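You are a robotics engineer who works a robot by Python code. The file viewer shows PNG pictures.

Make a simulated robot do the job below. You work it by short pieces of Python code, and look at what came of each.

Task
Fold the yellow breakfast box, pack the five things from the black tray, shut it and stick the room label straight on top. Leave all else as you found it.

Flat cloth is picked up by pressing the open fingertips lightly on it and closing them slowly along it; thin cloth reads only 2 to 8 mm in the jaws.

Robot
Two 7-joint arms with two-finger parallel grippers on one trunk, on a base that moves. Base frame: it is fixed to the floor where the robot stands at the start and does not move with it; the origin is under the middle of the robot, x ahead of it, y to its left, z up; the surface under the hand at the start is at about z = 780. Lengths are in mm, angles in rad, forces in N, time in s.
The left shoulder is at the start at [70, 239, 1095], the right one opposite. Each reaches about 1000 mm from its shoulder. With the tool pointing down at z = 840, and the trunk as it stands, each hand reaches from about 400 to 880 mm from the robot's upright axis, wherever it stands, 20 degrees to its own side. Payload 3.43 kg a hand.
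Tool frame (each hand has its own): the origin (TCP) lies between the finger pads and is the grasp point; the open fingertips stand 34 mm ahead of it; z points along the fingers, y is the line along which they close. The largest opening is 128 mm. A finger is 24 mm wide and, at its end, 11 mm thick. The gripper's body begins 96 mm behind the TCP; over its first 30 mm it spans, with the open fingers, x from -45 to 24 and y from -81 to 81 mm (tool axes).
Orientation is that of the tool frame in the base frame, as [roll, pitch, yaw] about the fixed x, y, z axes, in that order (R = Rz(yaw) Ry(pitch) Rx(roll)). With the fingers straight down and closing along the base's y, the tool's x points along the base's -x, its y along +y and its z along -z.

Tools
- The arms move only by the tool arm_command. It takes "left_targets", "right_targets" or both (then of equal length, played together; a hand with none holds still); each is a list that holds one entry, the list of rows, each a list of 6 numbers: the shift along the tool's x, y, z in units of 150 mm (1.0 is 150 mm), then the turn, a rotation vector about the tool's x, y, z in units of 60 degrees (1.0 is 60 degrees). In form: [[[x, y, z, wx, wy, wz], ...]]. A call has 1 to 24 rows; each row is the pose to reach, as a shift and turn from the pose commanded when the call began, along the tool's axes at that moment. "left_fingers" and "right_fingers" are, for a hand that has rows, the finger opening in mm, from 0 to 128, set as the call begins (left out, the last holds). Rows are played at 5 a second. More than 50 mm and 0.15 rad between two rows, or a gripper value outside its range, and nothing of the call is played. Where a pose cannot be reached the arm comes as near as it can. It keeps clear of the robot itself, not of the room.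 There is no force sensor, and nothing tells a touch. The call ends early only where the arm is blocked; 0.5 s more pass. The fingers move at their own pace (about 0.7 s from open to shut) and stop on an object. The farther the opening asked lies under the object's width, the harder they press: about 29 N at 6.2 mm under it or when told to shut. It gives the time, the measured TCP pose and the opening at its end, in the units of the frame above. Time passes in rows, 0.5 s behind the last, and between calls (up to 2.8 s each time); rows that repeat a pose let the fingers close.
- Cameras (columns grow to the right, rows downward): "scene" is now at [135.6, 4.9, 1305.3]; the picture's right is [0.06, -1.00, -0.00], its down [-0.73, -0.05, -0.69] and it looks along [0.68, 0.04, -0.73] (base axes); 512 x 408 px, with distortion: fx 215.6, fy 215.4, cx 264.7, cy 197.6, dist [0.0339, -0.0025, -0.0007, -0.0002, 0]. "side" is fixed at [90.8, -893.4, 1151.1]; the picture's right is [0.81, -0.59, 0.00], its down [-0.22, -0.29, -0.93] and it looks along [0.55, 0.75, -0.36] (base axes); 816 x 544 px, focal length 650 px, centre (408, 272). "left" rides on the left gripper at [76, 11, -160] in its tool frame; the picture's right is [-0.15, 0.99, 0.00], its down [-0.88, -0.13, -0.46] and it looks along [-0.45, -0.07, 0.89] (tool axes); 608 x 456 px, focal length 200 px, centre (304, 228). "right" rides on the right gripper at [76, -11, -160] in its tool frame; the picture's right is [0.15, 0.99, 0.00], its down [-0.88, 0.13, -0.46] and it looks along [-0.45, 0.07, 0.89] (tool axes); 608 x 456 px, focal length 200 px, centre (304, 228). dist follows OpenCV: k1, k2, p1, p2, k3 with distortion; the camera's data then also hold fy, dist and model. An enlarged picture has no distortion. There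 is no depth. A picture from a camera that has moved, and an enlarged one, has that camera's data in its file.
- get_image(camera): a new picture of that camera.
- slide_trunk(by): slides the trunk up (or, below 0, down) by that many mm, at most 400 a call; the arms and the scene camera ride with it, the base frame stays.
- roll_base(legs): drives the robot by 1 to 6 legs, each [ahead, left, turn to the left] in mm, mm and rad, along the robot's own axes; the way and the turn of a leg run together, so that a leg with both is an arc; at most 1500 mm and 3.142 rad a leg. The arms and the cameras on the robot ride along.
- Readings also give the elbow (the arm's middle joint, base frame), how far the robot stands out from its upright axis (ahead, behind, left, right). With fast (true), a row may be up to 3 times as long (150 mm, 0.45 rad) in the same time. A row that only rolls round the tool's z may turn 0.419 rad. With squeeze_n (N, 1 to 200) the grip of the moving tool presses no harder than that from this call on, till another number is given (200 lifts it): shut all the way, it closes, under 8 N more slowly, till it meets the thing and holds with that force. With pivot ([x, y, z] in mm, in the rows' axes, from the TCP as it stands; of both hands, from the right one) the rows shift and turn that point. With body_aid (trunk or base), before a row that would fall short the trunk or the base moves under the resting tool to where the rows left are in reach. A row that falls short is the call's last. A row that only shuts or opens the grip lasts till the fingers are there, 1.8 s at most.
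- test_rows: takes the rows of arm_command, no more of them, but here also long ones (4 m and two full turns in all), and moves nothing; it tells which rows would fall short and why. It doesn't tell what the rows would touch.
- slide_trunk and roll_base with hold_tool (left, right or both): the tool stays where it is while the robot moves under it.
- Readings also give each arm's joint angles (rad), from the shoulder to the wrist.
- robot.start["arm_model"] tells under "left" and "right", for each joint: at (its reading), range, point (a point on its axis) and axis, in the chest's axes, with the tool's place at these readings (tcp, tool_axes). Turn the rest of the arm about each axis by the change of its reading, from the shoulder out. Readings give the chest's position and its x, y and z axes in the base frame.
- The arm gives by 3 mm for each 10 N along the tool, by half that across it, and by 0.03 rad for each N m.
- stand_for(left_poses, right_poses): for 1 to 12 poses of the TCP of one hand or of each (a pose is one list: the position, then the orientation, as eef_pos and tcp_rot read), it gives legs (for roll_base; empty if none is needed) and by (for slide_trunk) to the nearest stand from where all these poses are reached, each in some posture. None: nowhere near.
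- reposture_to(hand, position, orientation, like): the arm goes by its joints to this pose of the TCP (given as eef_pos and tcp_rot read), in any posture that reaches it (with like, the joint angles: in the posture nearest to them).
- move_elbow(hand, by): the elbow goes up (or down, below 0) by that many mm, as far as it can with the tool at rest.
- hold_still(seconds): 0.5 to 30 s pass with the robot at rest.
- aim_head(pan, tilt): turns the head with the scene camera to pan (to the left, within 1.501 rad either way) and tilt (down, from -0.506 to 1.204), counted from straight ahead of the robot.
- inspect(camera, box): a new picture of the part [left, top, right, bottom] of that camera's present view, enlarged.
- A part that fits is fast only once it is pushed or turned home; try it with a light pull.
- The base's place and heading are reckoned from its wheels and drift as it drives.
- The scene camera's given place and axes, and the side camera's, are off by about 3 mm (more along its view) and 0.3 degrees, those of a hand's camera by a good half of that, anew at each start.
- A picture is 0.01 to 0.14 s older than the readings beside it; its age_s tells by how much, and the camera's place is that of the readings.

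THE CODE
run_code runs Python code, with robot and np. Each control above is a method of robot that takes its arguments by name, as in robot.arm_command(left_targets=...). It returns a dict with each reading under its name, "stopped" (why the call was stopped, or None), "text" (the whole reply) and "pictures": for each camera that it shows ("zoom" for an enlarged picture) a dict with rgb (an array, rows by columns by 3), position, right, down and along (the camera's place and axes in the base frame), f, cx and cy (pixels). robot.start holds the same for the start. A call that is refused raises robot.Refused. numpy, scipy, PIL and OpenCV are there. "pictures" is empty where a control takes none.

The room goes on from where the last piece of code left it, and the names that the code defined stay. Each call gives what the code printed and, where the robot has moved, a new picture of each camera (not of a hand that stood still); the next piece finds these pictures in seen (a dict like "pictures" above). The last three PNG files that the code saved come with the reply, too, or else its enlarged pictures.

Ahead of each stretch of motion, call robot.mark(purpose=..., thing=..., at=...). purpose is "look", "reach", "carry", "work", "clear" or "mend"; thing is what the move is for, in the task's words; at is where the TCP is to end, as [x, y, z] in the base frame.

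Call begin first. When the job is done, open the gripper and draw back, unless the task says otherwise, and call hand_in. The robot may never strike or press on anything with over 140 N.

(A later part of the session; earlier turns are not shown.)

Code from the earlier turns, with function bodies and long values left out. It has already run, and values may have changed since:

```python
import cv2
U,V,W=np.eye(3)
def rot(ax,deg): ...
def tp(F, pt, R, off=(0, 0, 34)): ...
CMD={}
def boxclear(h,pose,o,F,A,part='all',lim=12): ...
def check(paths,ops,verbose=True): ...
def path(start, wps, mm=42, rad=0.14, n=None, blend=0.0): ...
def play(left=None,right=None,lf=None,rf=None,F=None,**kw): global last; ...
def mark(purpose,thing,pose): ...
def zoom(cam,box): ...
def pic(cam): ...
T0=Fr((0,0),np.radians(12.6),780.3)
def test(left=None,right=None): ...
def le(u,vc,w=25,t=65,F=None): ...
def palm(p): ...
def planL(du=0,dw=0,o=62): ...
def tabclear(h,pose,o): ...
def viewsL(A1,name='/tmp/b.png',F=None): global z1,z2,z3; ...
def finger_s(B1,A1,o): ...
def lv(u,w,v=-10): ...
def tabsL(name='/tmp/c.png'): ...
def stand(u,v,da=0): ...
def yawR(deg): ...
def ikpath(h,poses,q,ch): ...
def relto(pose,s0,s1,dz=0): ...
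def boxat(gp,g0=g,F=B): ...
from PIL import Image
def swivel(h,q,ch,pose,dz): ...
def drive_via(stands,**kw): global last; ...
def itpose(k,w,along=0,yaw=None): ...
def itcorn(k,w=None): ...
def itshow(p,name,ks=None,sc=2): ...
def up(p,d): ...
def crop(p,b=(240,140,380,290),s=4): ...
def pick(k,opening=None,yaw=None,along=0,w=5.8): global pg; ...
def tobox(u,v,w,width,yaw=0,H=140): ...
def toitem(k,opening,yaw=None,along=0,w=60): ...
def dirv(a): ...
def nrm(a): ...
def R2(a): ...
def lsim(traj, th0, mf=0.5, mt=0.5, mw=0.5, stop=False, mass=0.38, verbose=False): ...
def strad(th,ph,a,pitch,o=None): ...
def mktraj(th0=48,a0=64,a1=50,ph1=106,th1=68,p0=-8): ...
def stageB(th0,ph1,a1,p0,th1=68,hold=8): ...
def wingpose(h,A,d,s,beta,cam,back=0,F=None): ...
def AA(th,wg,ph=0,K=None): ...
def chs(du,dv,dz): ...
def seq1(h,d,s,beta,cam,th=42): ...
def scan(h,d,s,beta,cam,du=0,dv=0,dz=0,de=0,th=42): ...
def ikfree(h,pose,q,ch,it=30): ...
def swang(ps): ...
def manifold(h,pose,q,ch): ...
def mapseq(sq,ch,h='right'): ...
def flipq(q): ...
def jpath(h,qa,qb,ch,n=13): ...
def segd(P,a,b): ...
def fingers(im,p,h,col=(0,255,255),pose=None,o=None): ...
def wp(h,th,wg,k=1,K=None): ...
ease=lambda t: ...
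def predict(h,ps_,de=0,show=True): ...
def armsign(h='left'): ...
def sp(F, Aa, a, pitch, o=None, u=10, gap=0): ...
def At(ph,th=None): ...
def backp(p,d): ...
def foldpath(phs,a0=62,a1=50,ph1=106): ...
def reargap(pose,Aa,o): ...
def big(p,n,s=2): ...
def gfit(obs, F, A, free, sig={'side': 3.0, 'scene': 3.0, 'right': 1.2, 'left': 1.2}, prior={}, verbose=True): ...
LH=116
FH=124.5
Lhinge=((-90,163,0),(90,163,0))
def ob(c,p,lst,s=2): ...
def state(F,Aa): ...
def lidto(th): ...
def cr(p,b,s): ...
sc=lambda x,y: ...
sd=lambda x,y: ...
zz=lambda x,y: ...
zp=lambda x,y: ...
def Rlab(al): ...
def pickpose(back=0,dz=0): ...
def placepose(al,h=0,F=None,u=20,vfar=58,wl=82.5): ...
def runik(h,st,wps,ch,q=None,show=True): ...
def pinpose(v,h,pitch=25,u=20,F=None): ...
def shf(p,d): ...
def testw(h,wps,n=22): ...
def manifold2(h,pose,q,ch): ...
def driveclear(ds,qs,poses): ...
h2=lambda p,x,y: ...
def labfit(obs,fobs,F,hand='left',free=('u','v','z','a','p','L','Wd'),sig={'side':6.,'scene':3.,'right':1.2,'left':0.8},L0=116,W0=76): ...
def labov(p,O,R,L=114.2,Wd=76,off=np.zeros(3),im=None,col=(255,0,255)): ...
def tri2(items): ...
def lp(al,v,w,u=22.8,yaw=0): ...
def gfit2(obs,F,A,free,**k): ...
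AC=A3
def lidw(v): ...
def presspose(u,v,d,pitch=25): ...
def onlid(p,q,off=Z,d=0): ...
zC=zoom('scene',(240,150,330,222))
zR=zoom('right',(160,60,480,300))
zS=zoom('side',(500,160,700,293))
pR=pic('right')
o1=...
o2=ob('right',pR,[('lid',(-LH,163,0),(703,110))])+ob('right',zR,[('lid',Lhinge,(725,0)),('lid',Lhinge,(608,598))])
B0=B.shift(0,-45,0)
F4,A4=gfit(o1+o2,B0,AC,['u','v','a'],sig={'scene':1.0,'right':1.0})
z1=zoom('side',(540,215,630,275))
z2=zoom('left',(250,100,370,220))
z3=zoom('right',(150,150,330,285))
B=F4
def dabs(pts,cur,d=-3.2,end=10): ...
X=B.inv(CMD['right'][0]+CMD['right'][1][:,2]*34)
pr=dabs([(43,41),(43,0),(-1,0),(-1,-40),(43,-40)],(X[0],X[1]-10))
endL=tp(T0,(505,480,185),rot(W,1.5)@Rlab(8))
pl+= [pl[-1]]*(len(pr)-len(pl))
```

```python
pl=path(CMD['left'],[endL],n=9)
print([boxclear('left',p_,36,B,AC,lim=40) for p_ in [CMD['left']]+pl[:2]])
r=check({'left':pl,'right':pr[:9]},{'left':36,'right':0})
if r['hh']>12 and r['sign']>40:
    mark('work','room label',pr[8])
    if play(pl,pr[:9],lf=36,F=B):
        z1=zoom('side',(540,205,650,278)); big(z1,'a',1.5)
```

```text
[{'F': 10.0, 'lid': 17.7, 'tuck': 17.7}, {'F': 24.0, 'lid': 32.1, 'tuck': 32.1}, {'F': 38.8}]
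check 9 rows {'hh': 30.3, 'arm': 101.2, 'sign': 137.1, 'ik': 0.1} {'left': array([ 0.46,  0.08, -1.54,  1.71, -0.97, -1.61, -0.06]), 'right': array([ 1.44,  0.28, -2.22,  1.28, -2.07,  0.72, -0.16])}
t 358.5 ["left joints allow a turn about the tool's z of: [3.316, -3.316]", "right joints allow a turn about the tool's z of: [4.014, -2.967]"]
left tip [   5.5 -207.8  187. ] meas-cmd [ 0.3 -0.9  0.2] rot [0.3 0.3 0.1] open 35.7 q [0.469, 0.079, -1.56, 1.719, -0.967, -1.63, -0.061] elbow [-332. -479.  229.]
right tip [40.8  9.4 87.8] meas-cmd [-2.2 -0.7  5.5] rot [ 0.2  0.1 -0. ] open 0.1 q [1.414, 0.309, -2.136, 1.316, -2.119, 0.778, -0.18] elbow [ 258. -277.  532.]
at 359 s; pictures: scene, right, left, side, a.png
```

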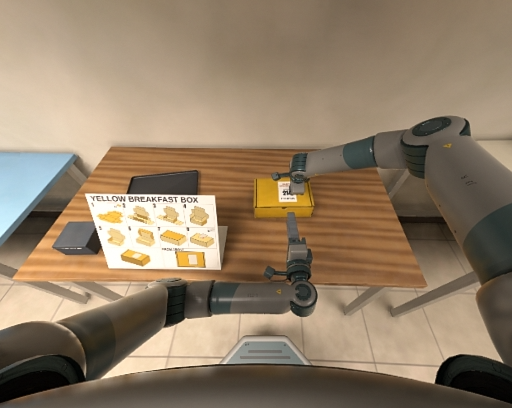

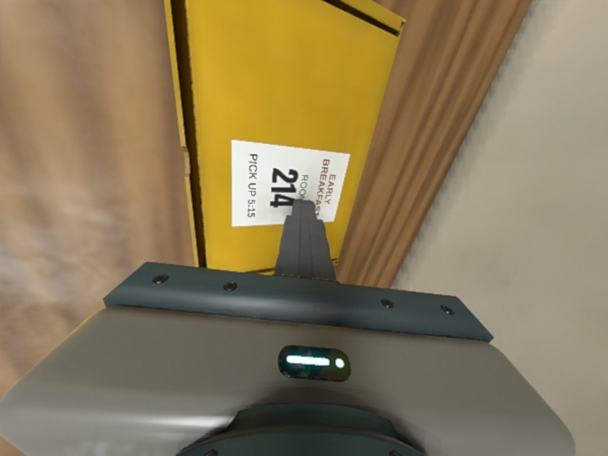

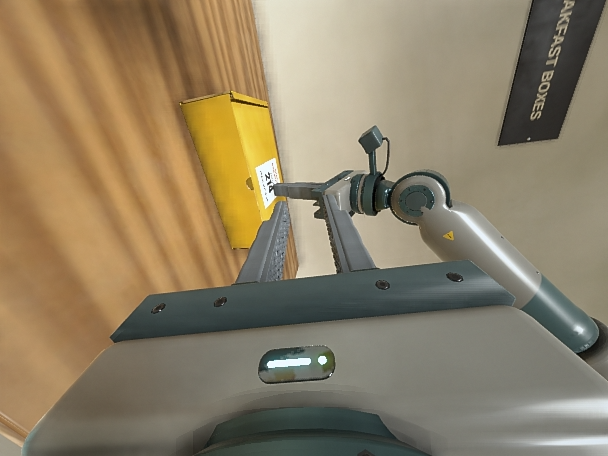

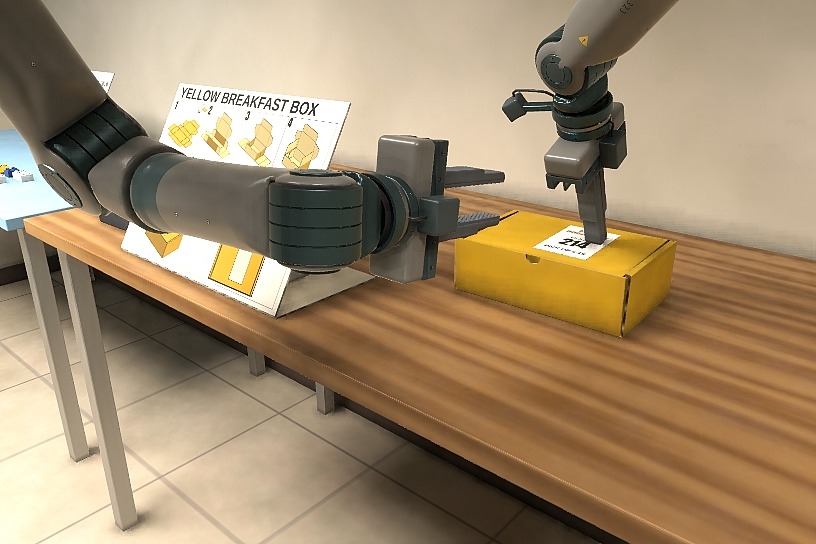

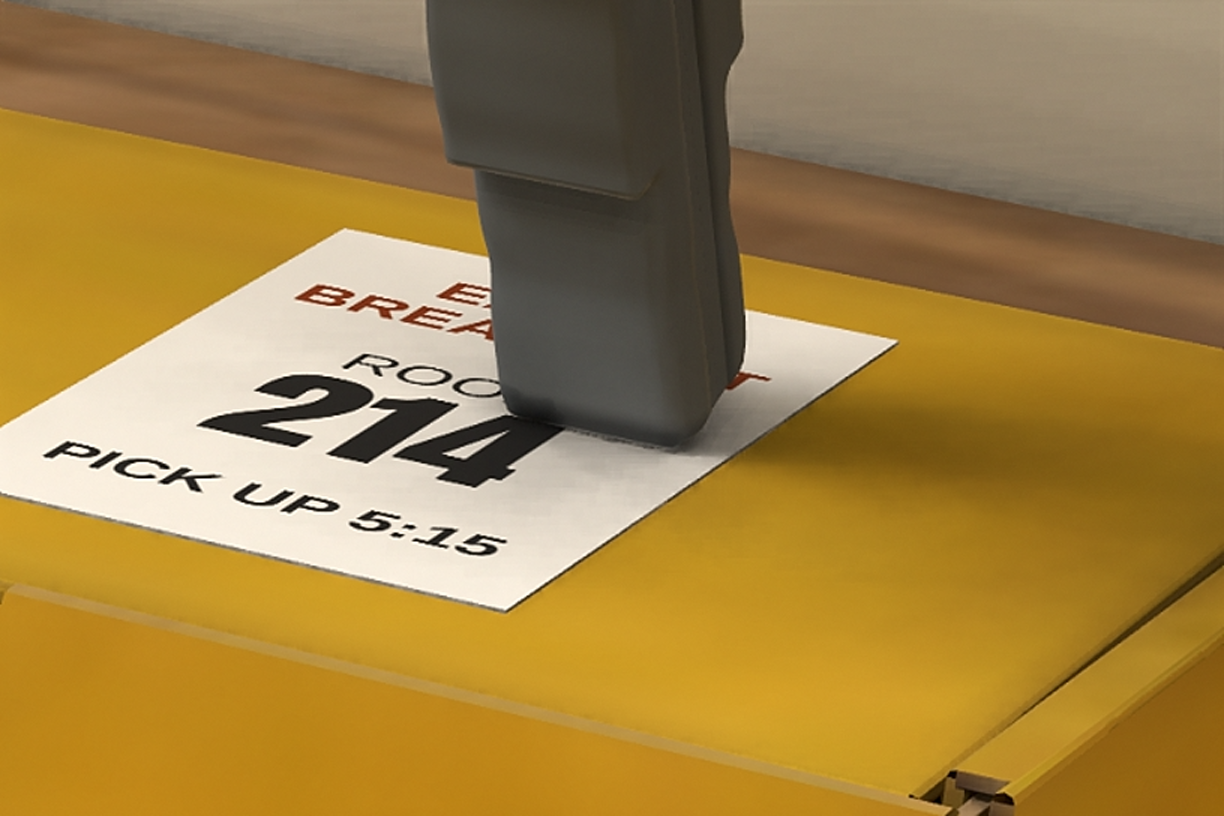

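```python
q=dabs([(0,41),(0,0),(0,-40),(42,-40)],(43,0),d=-2.8)
q=[q[0],presspose(21,20,11)]+q[1:-2]
r=check({'right':q},{'right':0})
if r['hh']>15:
    mark('work','room label',q[-1])
    play(None,q,F=B)
    z1=zoom('side',(520,205,640,285)); big(z1,'a',1.5)
    z2=zoom('left',(230,130,310,220)); big(z2,'b',2)
    z3=zoom('right',(230,110,430,260)); big(z3,'c',2)
```

```text
check 20 rows {'hh': 28.0, 'arm': 75.3, 'sign': 151.4, 'ik': 0.1} {'left': array([ 0.47,  0.08, -1.56,  1.71, -0.96, -1.62, -0.06]), 'right': array([ 1.43,  0.34, -2.19,  1.44, -2.21,  0.8 , -0.03])}
t 363.0 ["right joints allow a turn about the tool's z of: [3.84, -3.142]"]
right tip [ 40.7 -31.9  86.6] meas-cmd [-1.2 -2.   5.4] rot [0.2 0.1 0.1] open 0.1 q [1.428, 0.354, -2.157, 1.48, -2.231, 0.831, -0.031] elbow [ 274. -280.  539.]
at 363 s; pictures: scene, right, side, a.png, b.png, c.png
```

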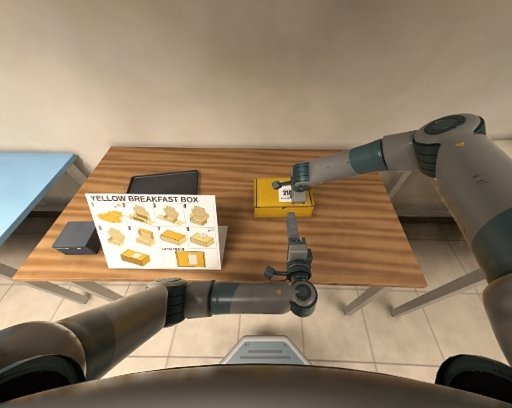

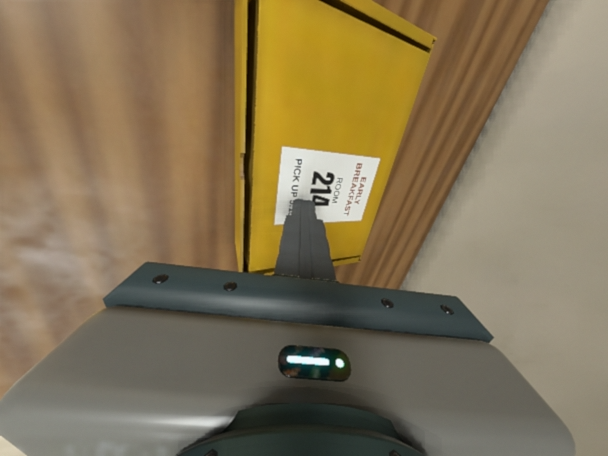

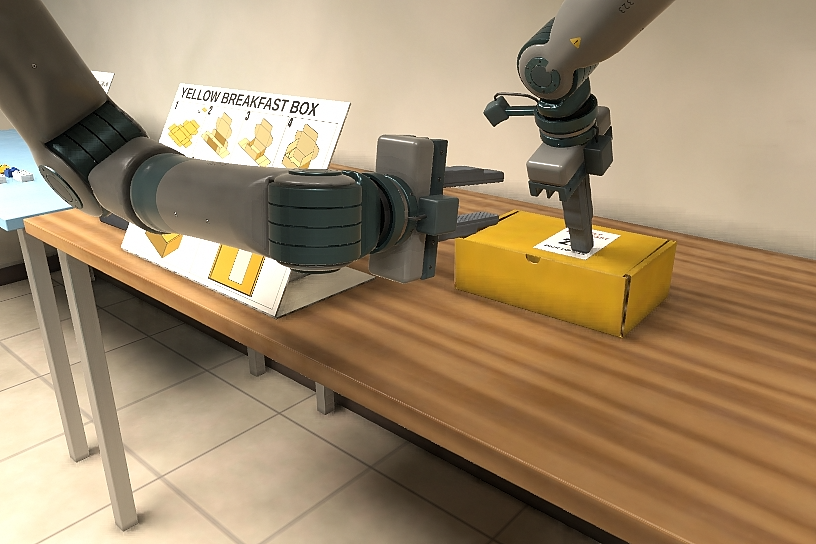

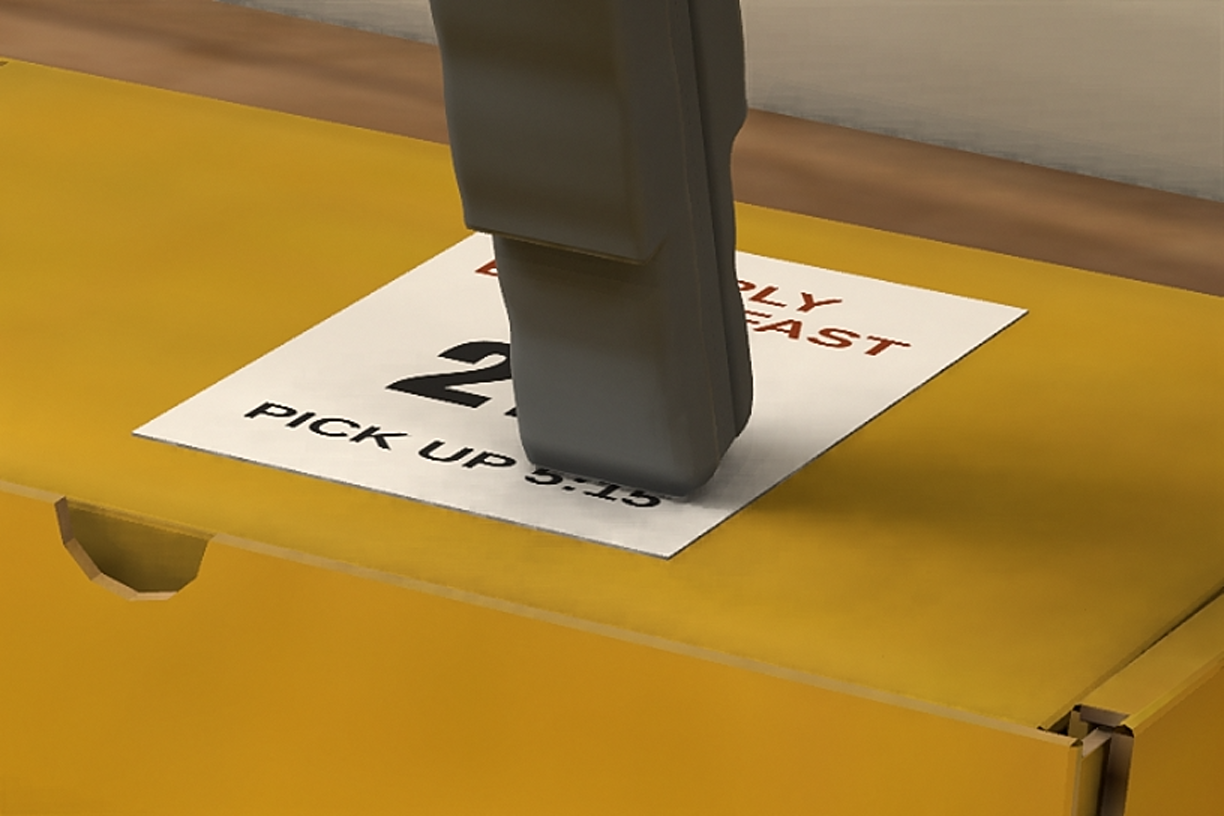

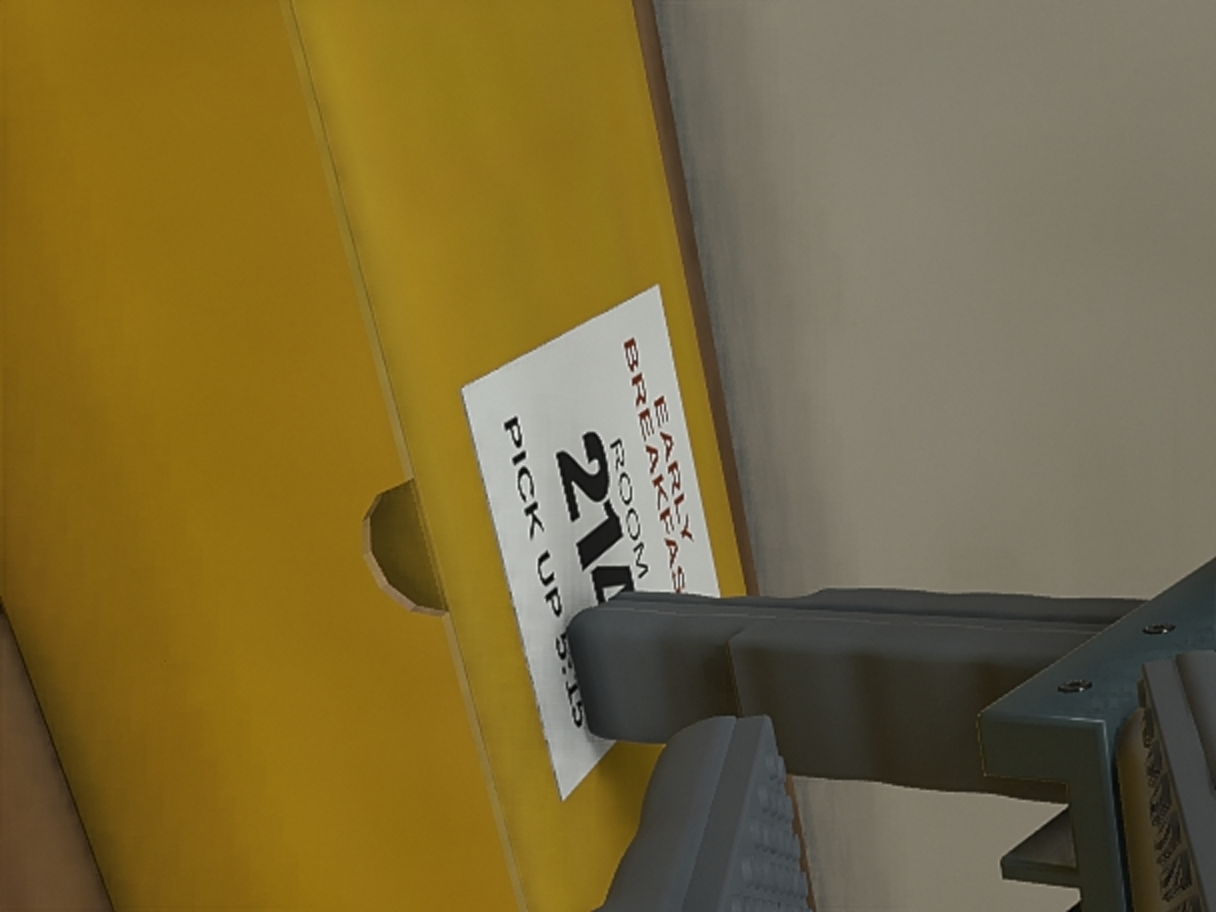

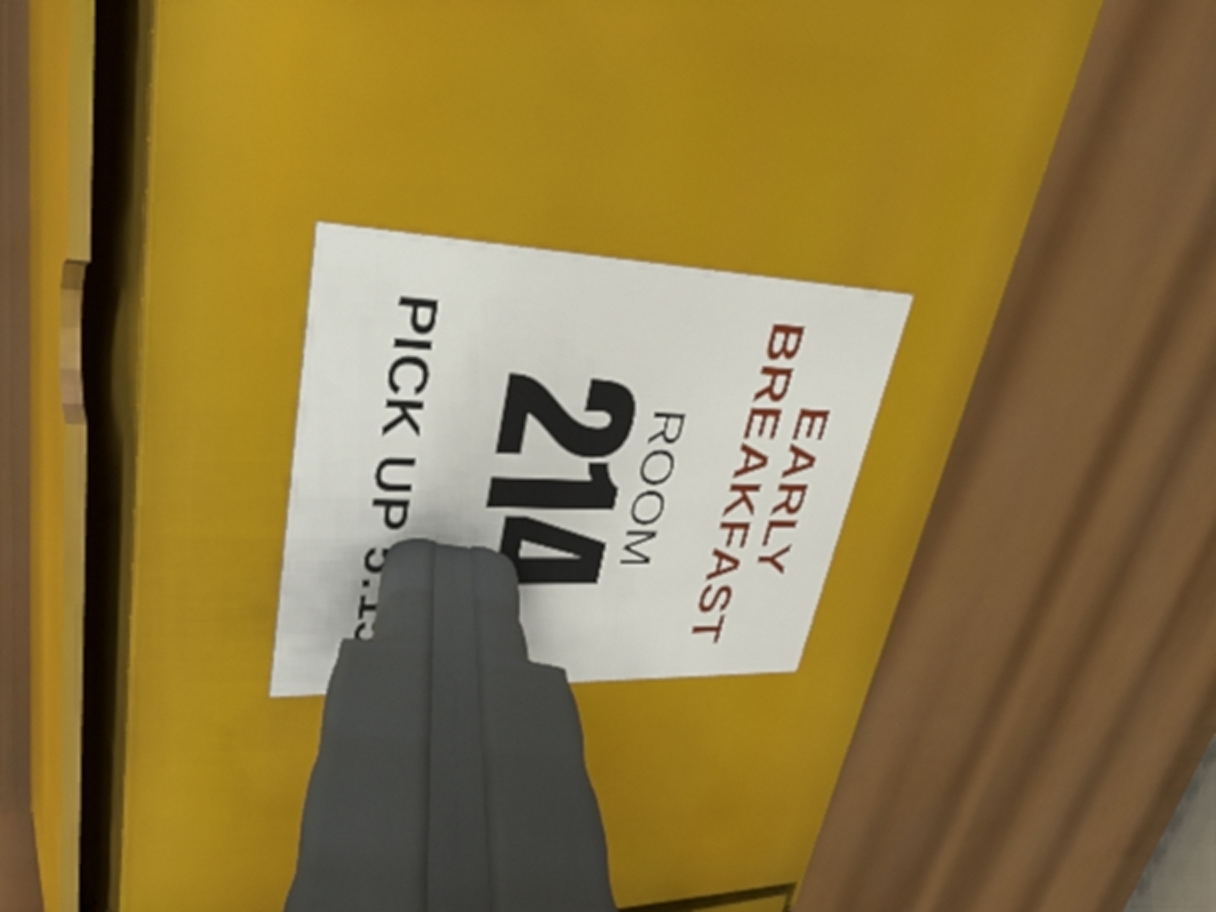

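```python
endR=tp(B,(175,-30,235),rot(U,22)@yawR(-90))
q1=[presspose(42,-40,12),presspose(46,-37,40)]
q2=path(q1[-1],[endR],mm=40)
r=check({'right':q1},{'right':0}); r2=check({'right':q2},{'right':60})
if min(r['hh'],r2['hh'])>15:
    mark('clear','room label',endR)
    if play(None,q1,F=B): play(None,q2,rf=60,F=B)
    z1=zoom('side',(440,185,700,358)); big(z1,'a',1.5)
    zC=zoom('scene',(240,160,330,232)); big(zC,'b',2)
    z3=zoom('right',(150,0,450,225)); big(z3,'c',2)
```

```text
check 2 rows {'hh': 32.7, 'arm': 90.7, 'sign': 179.8, 'ik': 0.1} {'left': array([ 0.47,  0.08, -1.56,  1.71, -0.96, -1.62, -0.06]), 'right': array([ 1.49,  0.38, -2.15,  1.52, -2.17,  0.85, -0.07])}
check 5 rows {'hh': 58.8, 'arm': 145.8, 'sign': 179.8, 'ik': 0.1} {'left': array([ 0.47,  0.08, -1.56,  1.71, -0.96, -1.62, -0.06]), 'right': array([ 1.73,  0.65, -2.19,  1.67, -1.89,  0.85, -0.4 ])}
t 364.0 ["right joints allow a turn about the tool's z of: [4.014, -3.142]"]
right tip [ 44.6 -29.8 123.6] meas-cmd [-1.3 -2.7 -0.4] rot [-0.2  0.2  0.2] open 0.1 q [1.491, 0.387, -2.14, 1.552, -2.187, 0.871, -0.054] elbow [ 289. -280.  563.]
t 365.7 ["right joints allow a turn about the tool's z of: [3.665, -2.618]"]
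right tip [171.2 -30.4 231.7] meas-cmd [-3.7 -0.5 -3.3] rot [0.2 0.1 0.2] open 59.8 q [1.707, 0.661, -2.159, 1.689, -1.934, 0.869, -0.37] elbow [ 394. -335.  650.]
at 366 s; pictures: scene, right, side, a.png, b.png, c.png
```

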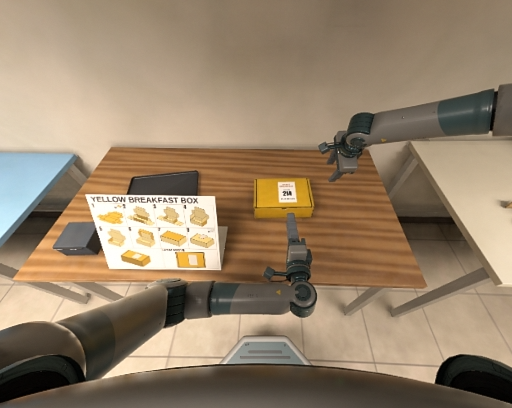

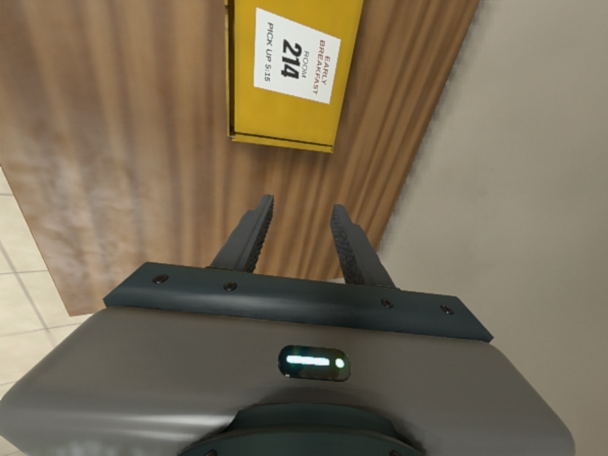

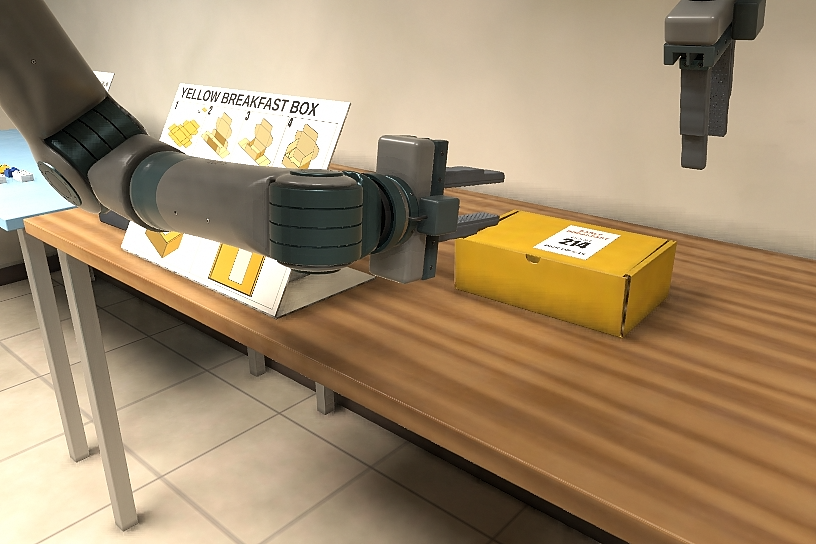

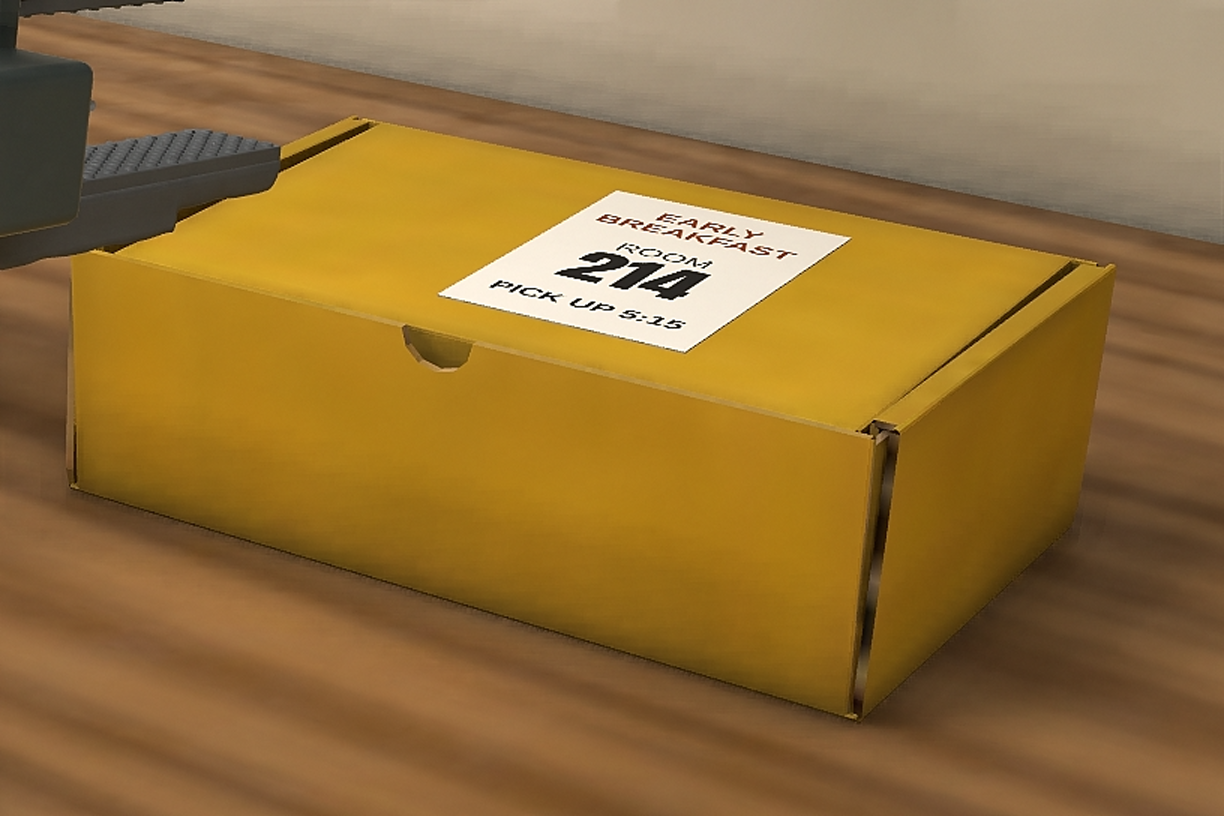

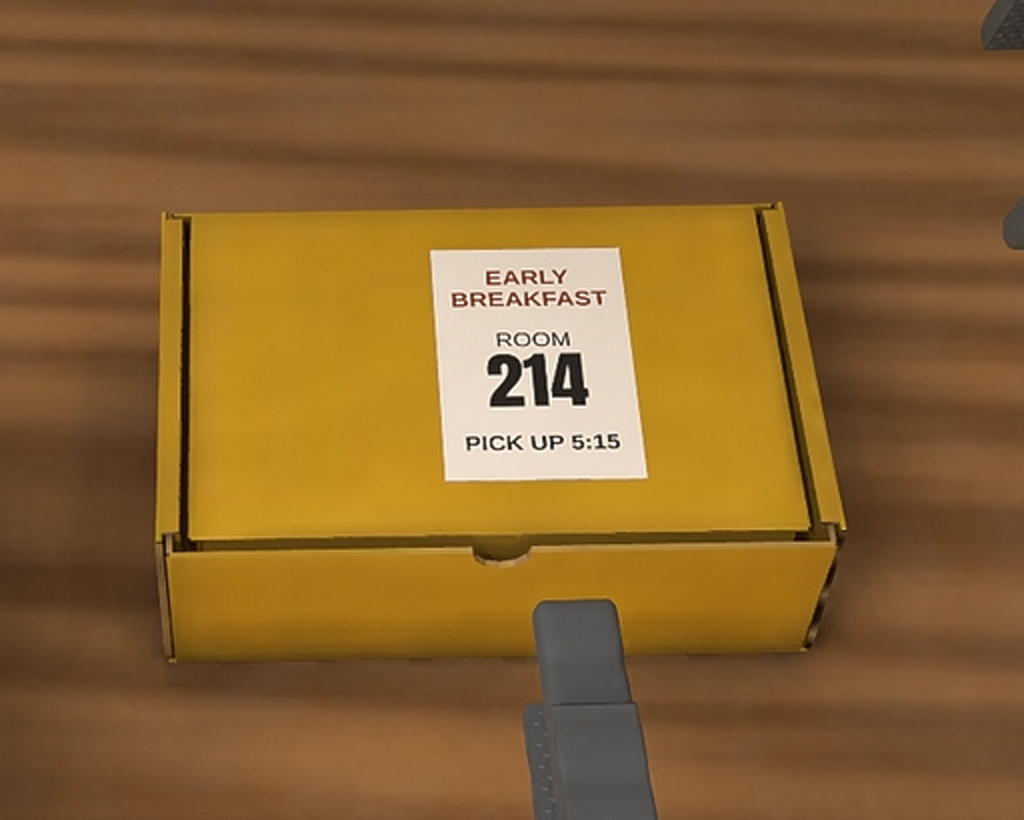

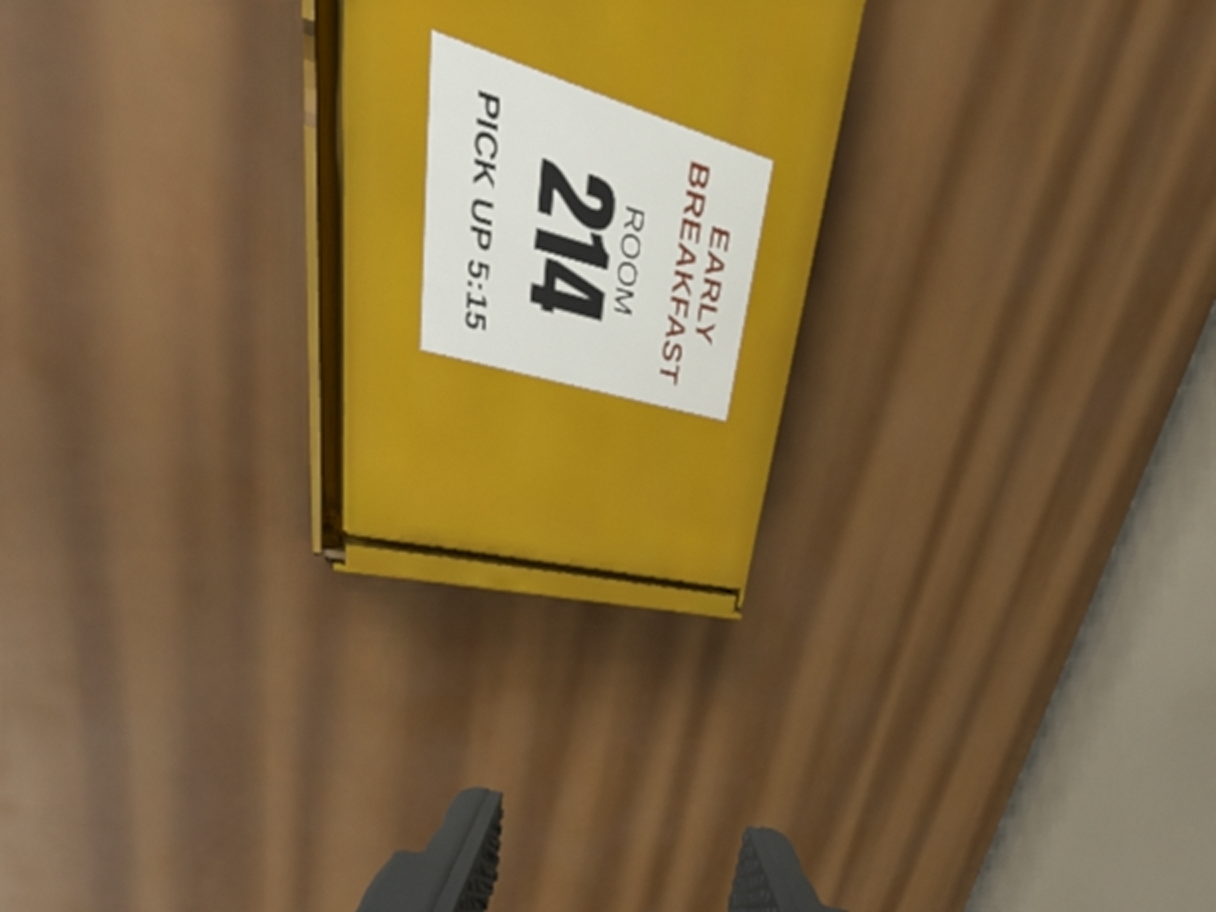

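```python
def und(p,qs): return np.array(qs,float)
Hm=cv2.getPerspectiveTransform(np.float32([(191,216),(755,207),(810,528),(187,538)]),np.float32([(-116,80),(116,80),(116,-80),(-116,-80)]))
L=cv2.perspectiveTransform(np.float32([[(430,251),(619,248),(648,477),(445,481)]]),Hm)[0]
print(L.round(1),'centre',L.mean(0).round(1),'angle',np.degrees(np.arctan2(*((L[0]+L[1]-L[2]-L[3])))).round(2))
last=robot.hold_still(seconds=4)
z2=zoom('side',(440,185,700,358)); big(z2,'a',1.5)
s0=robot.start['pictures']['side']['rgb']; s1=pic('side')['rgb']
Image.fromarray(np.vstack([s0,s1])).save('/tmp/b.png')
zT=zoom('scene',(30,140,250,290)); big(zT,'c',2)
print(boxclear('left',CMD['left'],36,B,AC,lim=300),boxclear('right',CMD['right'],60,B,AC,lim=300))
```

```text
[[-18.7  59. ]
 [ 58.1  58.9]
 [ 58.2 -55.5]
 [-18.7 -55.8]] centre [19.7  1.6] angle -0.04
{'floor': 201.2, 'F': 143.7, 'K': 297.6, 'lid': 151.6, 'tuck': 151.6, 'eFR': 179.0, 'eKR': 255.7, 'wR': 185.1, 'oR': 182.0, 'sR': 182.5, 'iR': 182.5, 'eFL': 185.5, 'eKL': 260.3, 'wL': 190.9, 'oL': 188.5, 'sL': 188.7, 'iL': 188.7, 'table': 124.6} {'floor': 219.9, 'F': 143.8, 'K': 185.0, 'lid': 149.2, 'tuck': 152.0, 'eFR': 144.3, 'eKR': 175.0, 'wR': 149.2, 'oR': 139.2, 'sR': 139.2, 'iR': 142.9, 'table': 219.6}
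at 370 s; pictures: scene, side, a.png, b.png, c.png
```

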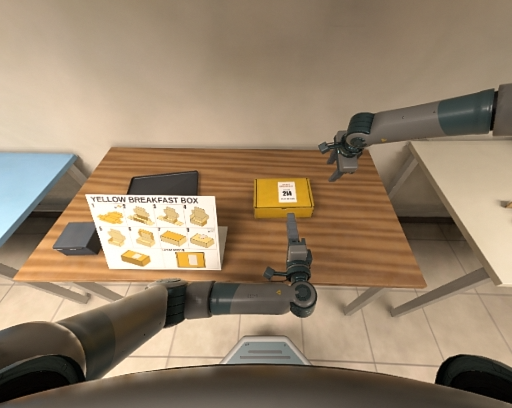

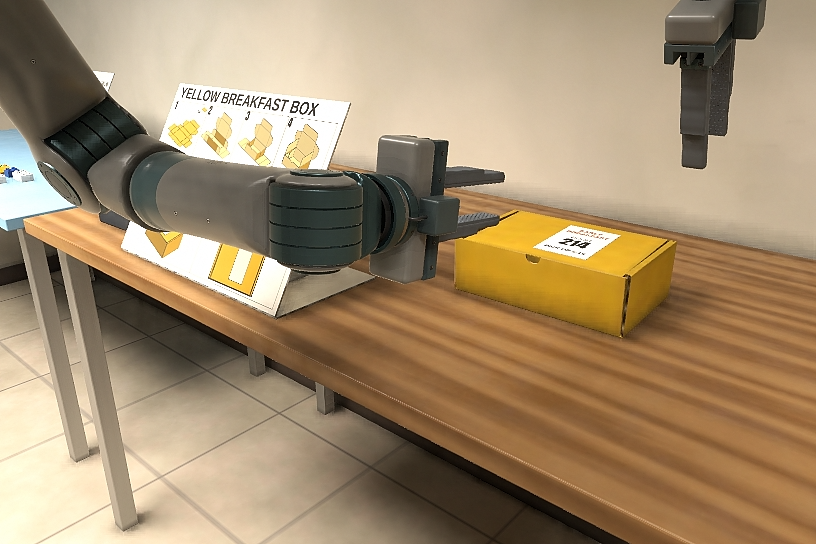

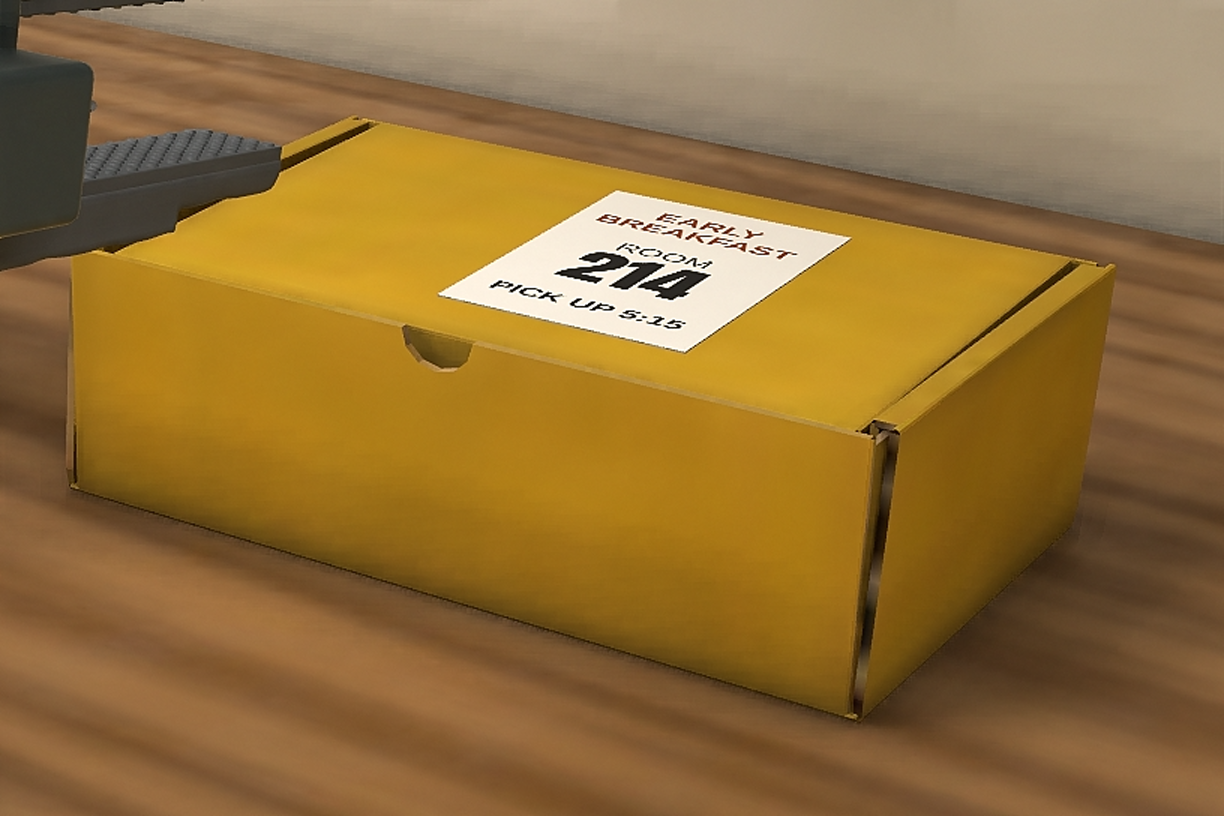

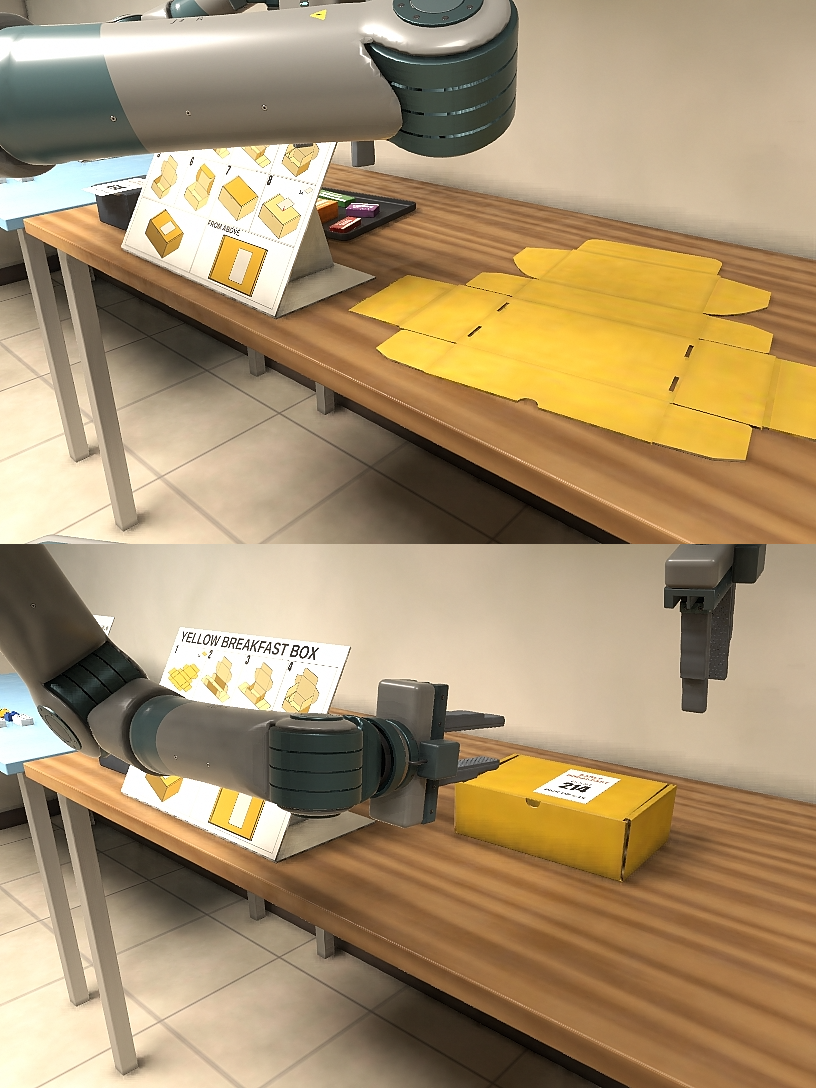

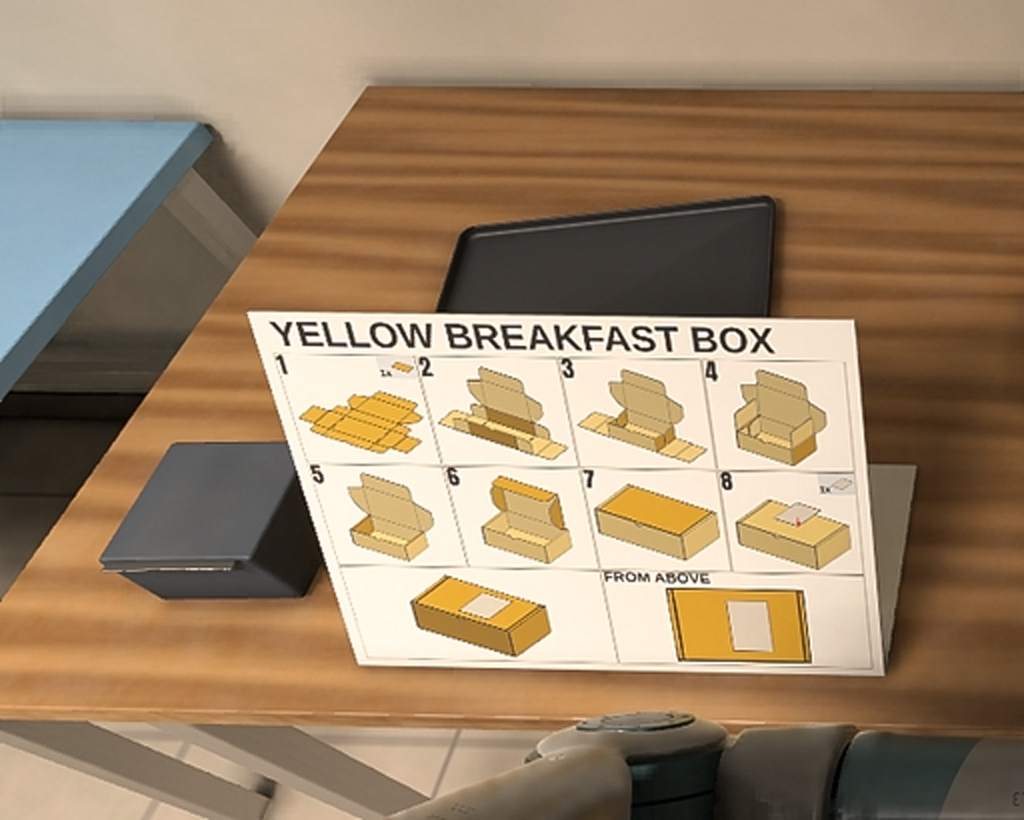

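Request:
hand_in()

```text
Handed in.
```

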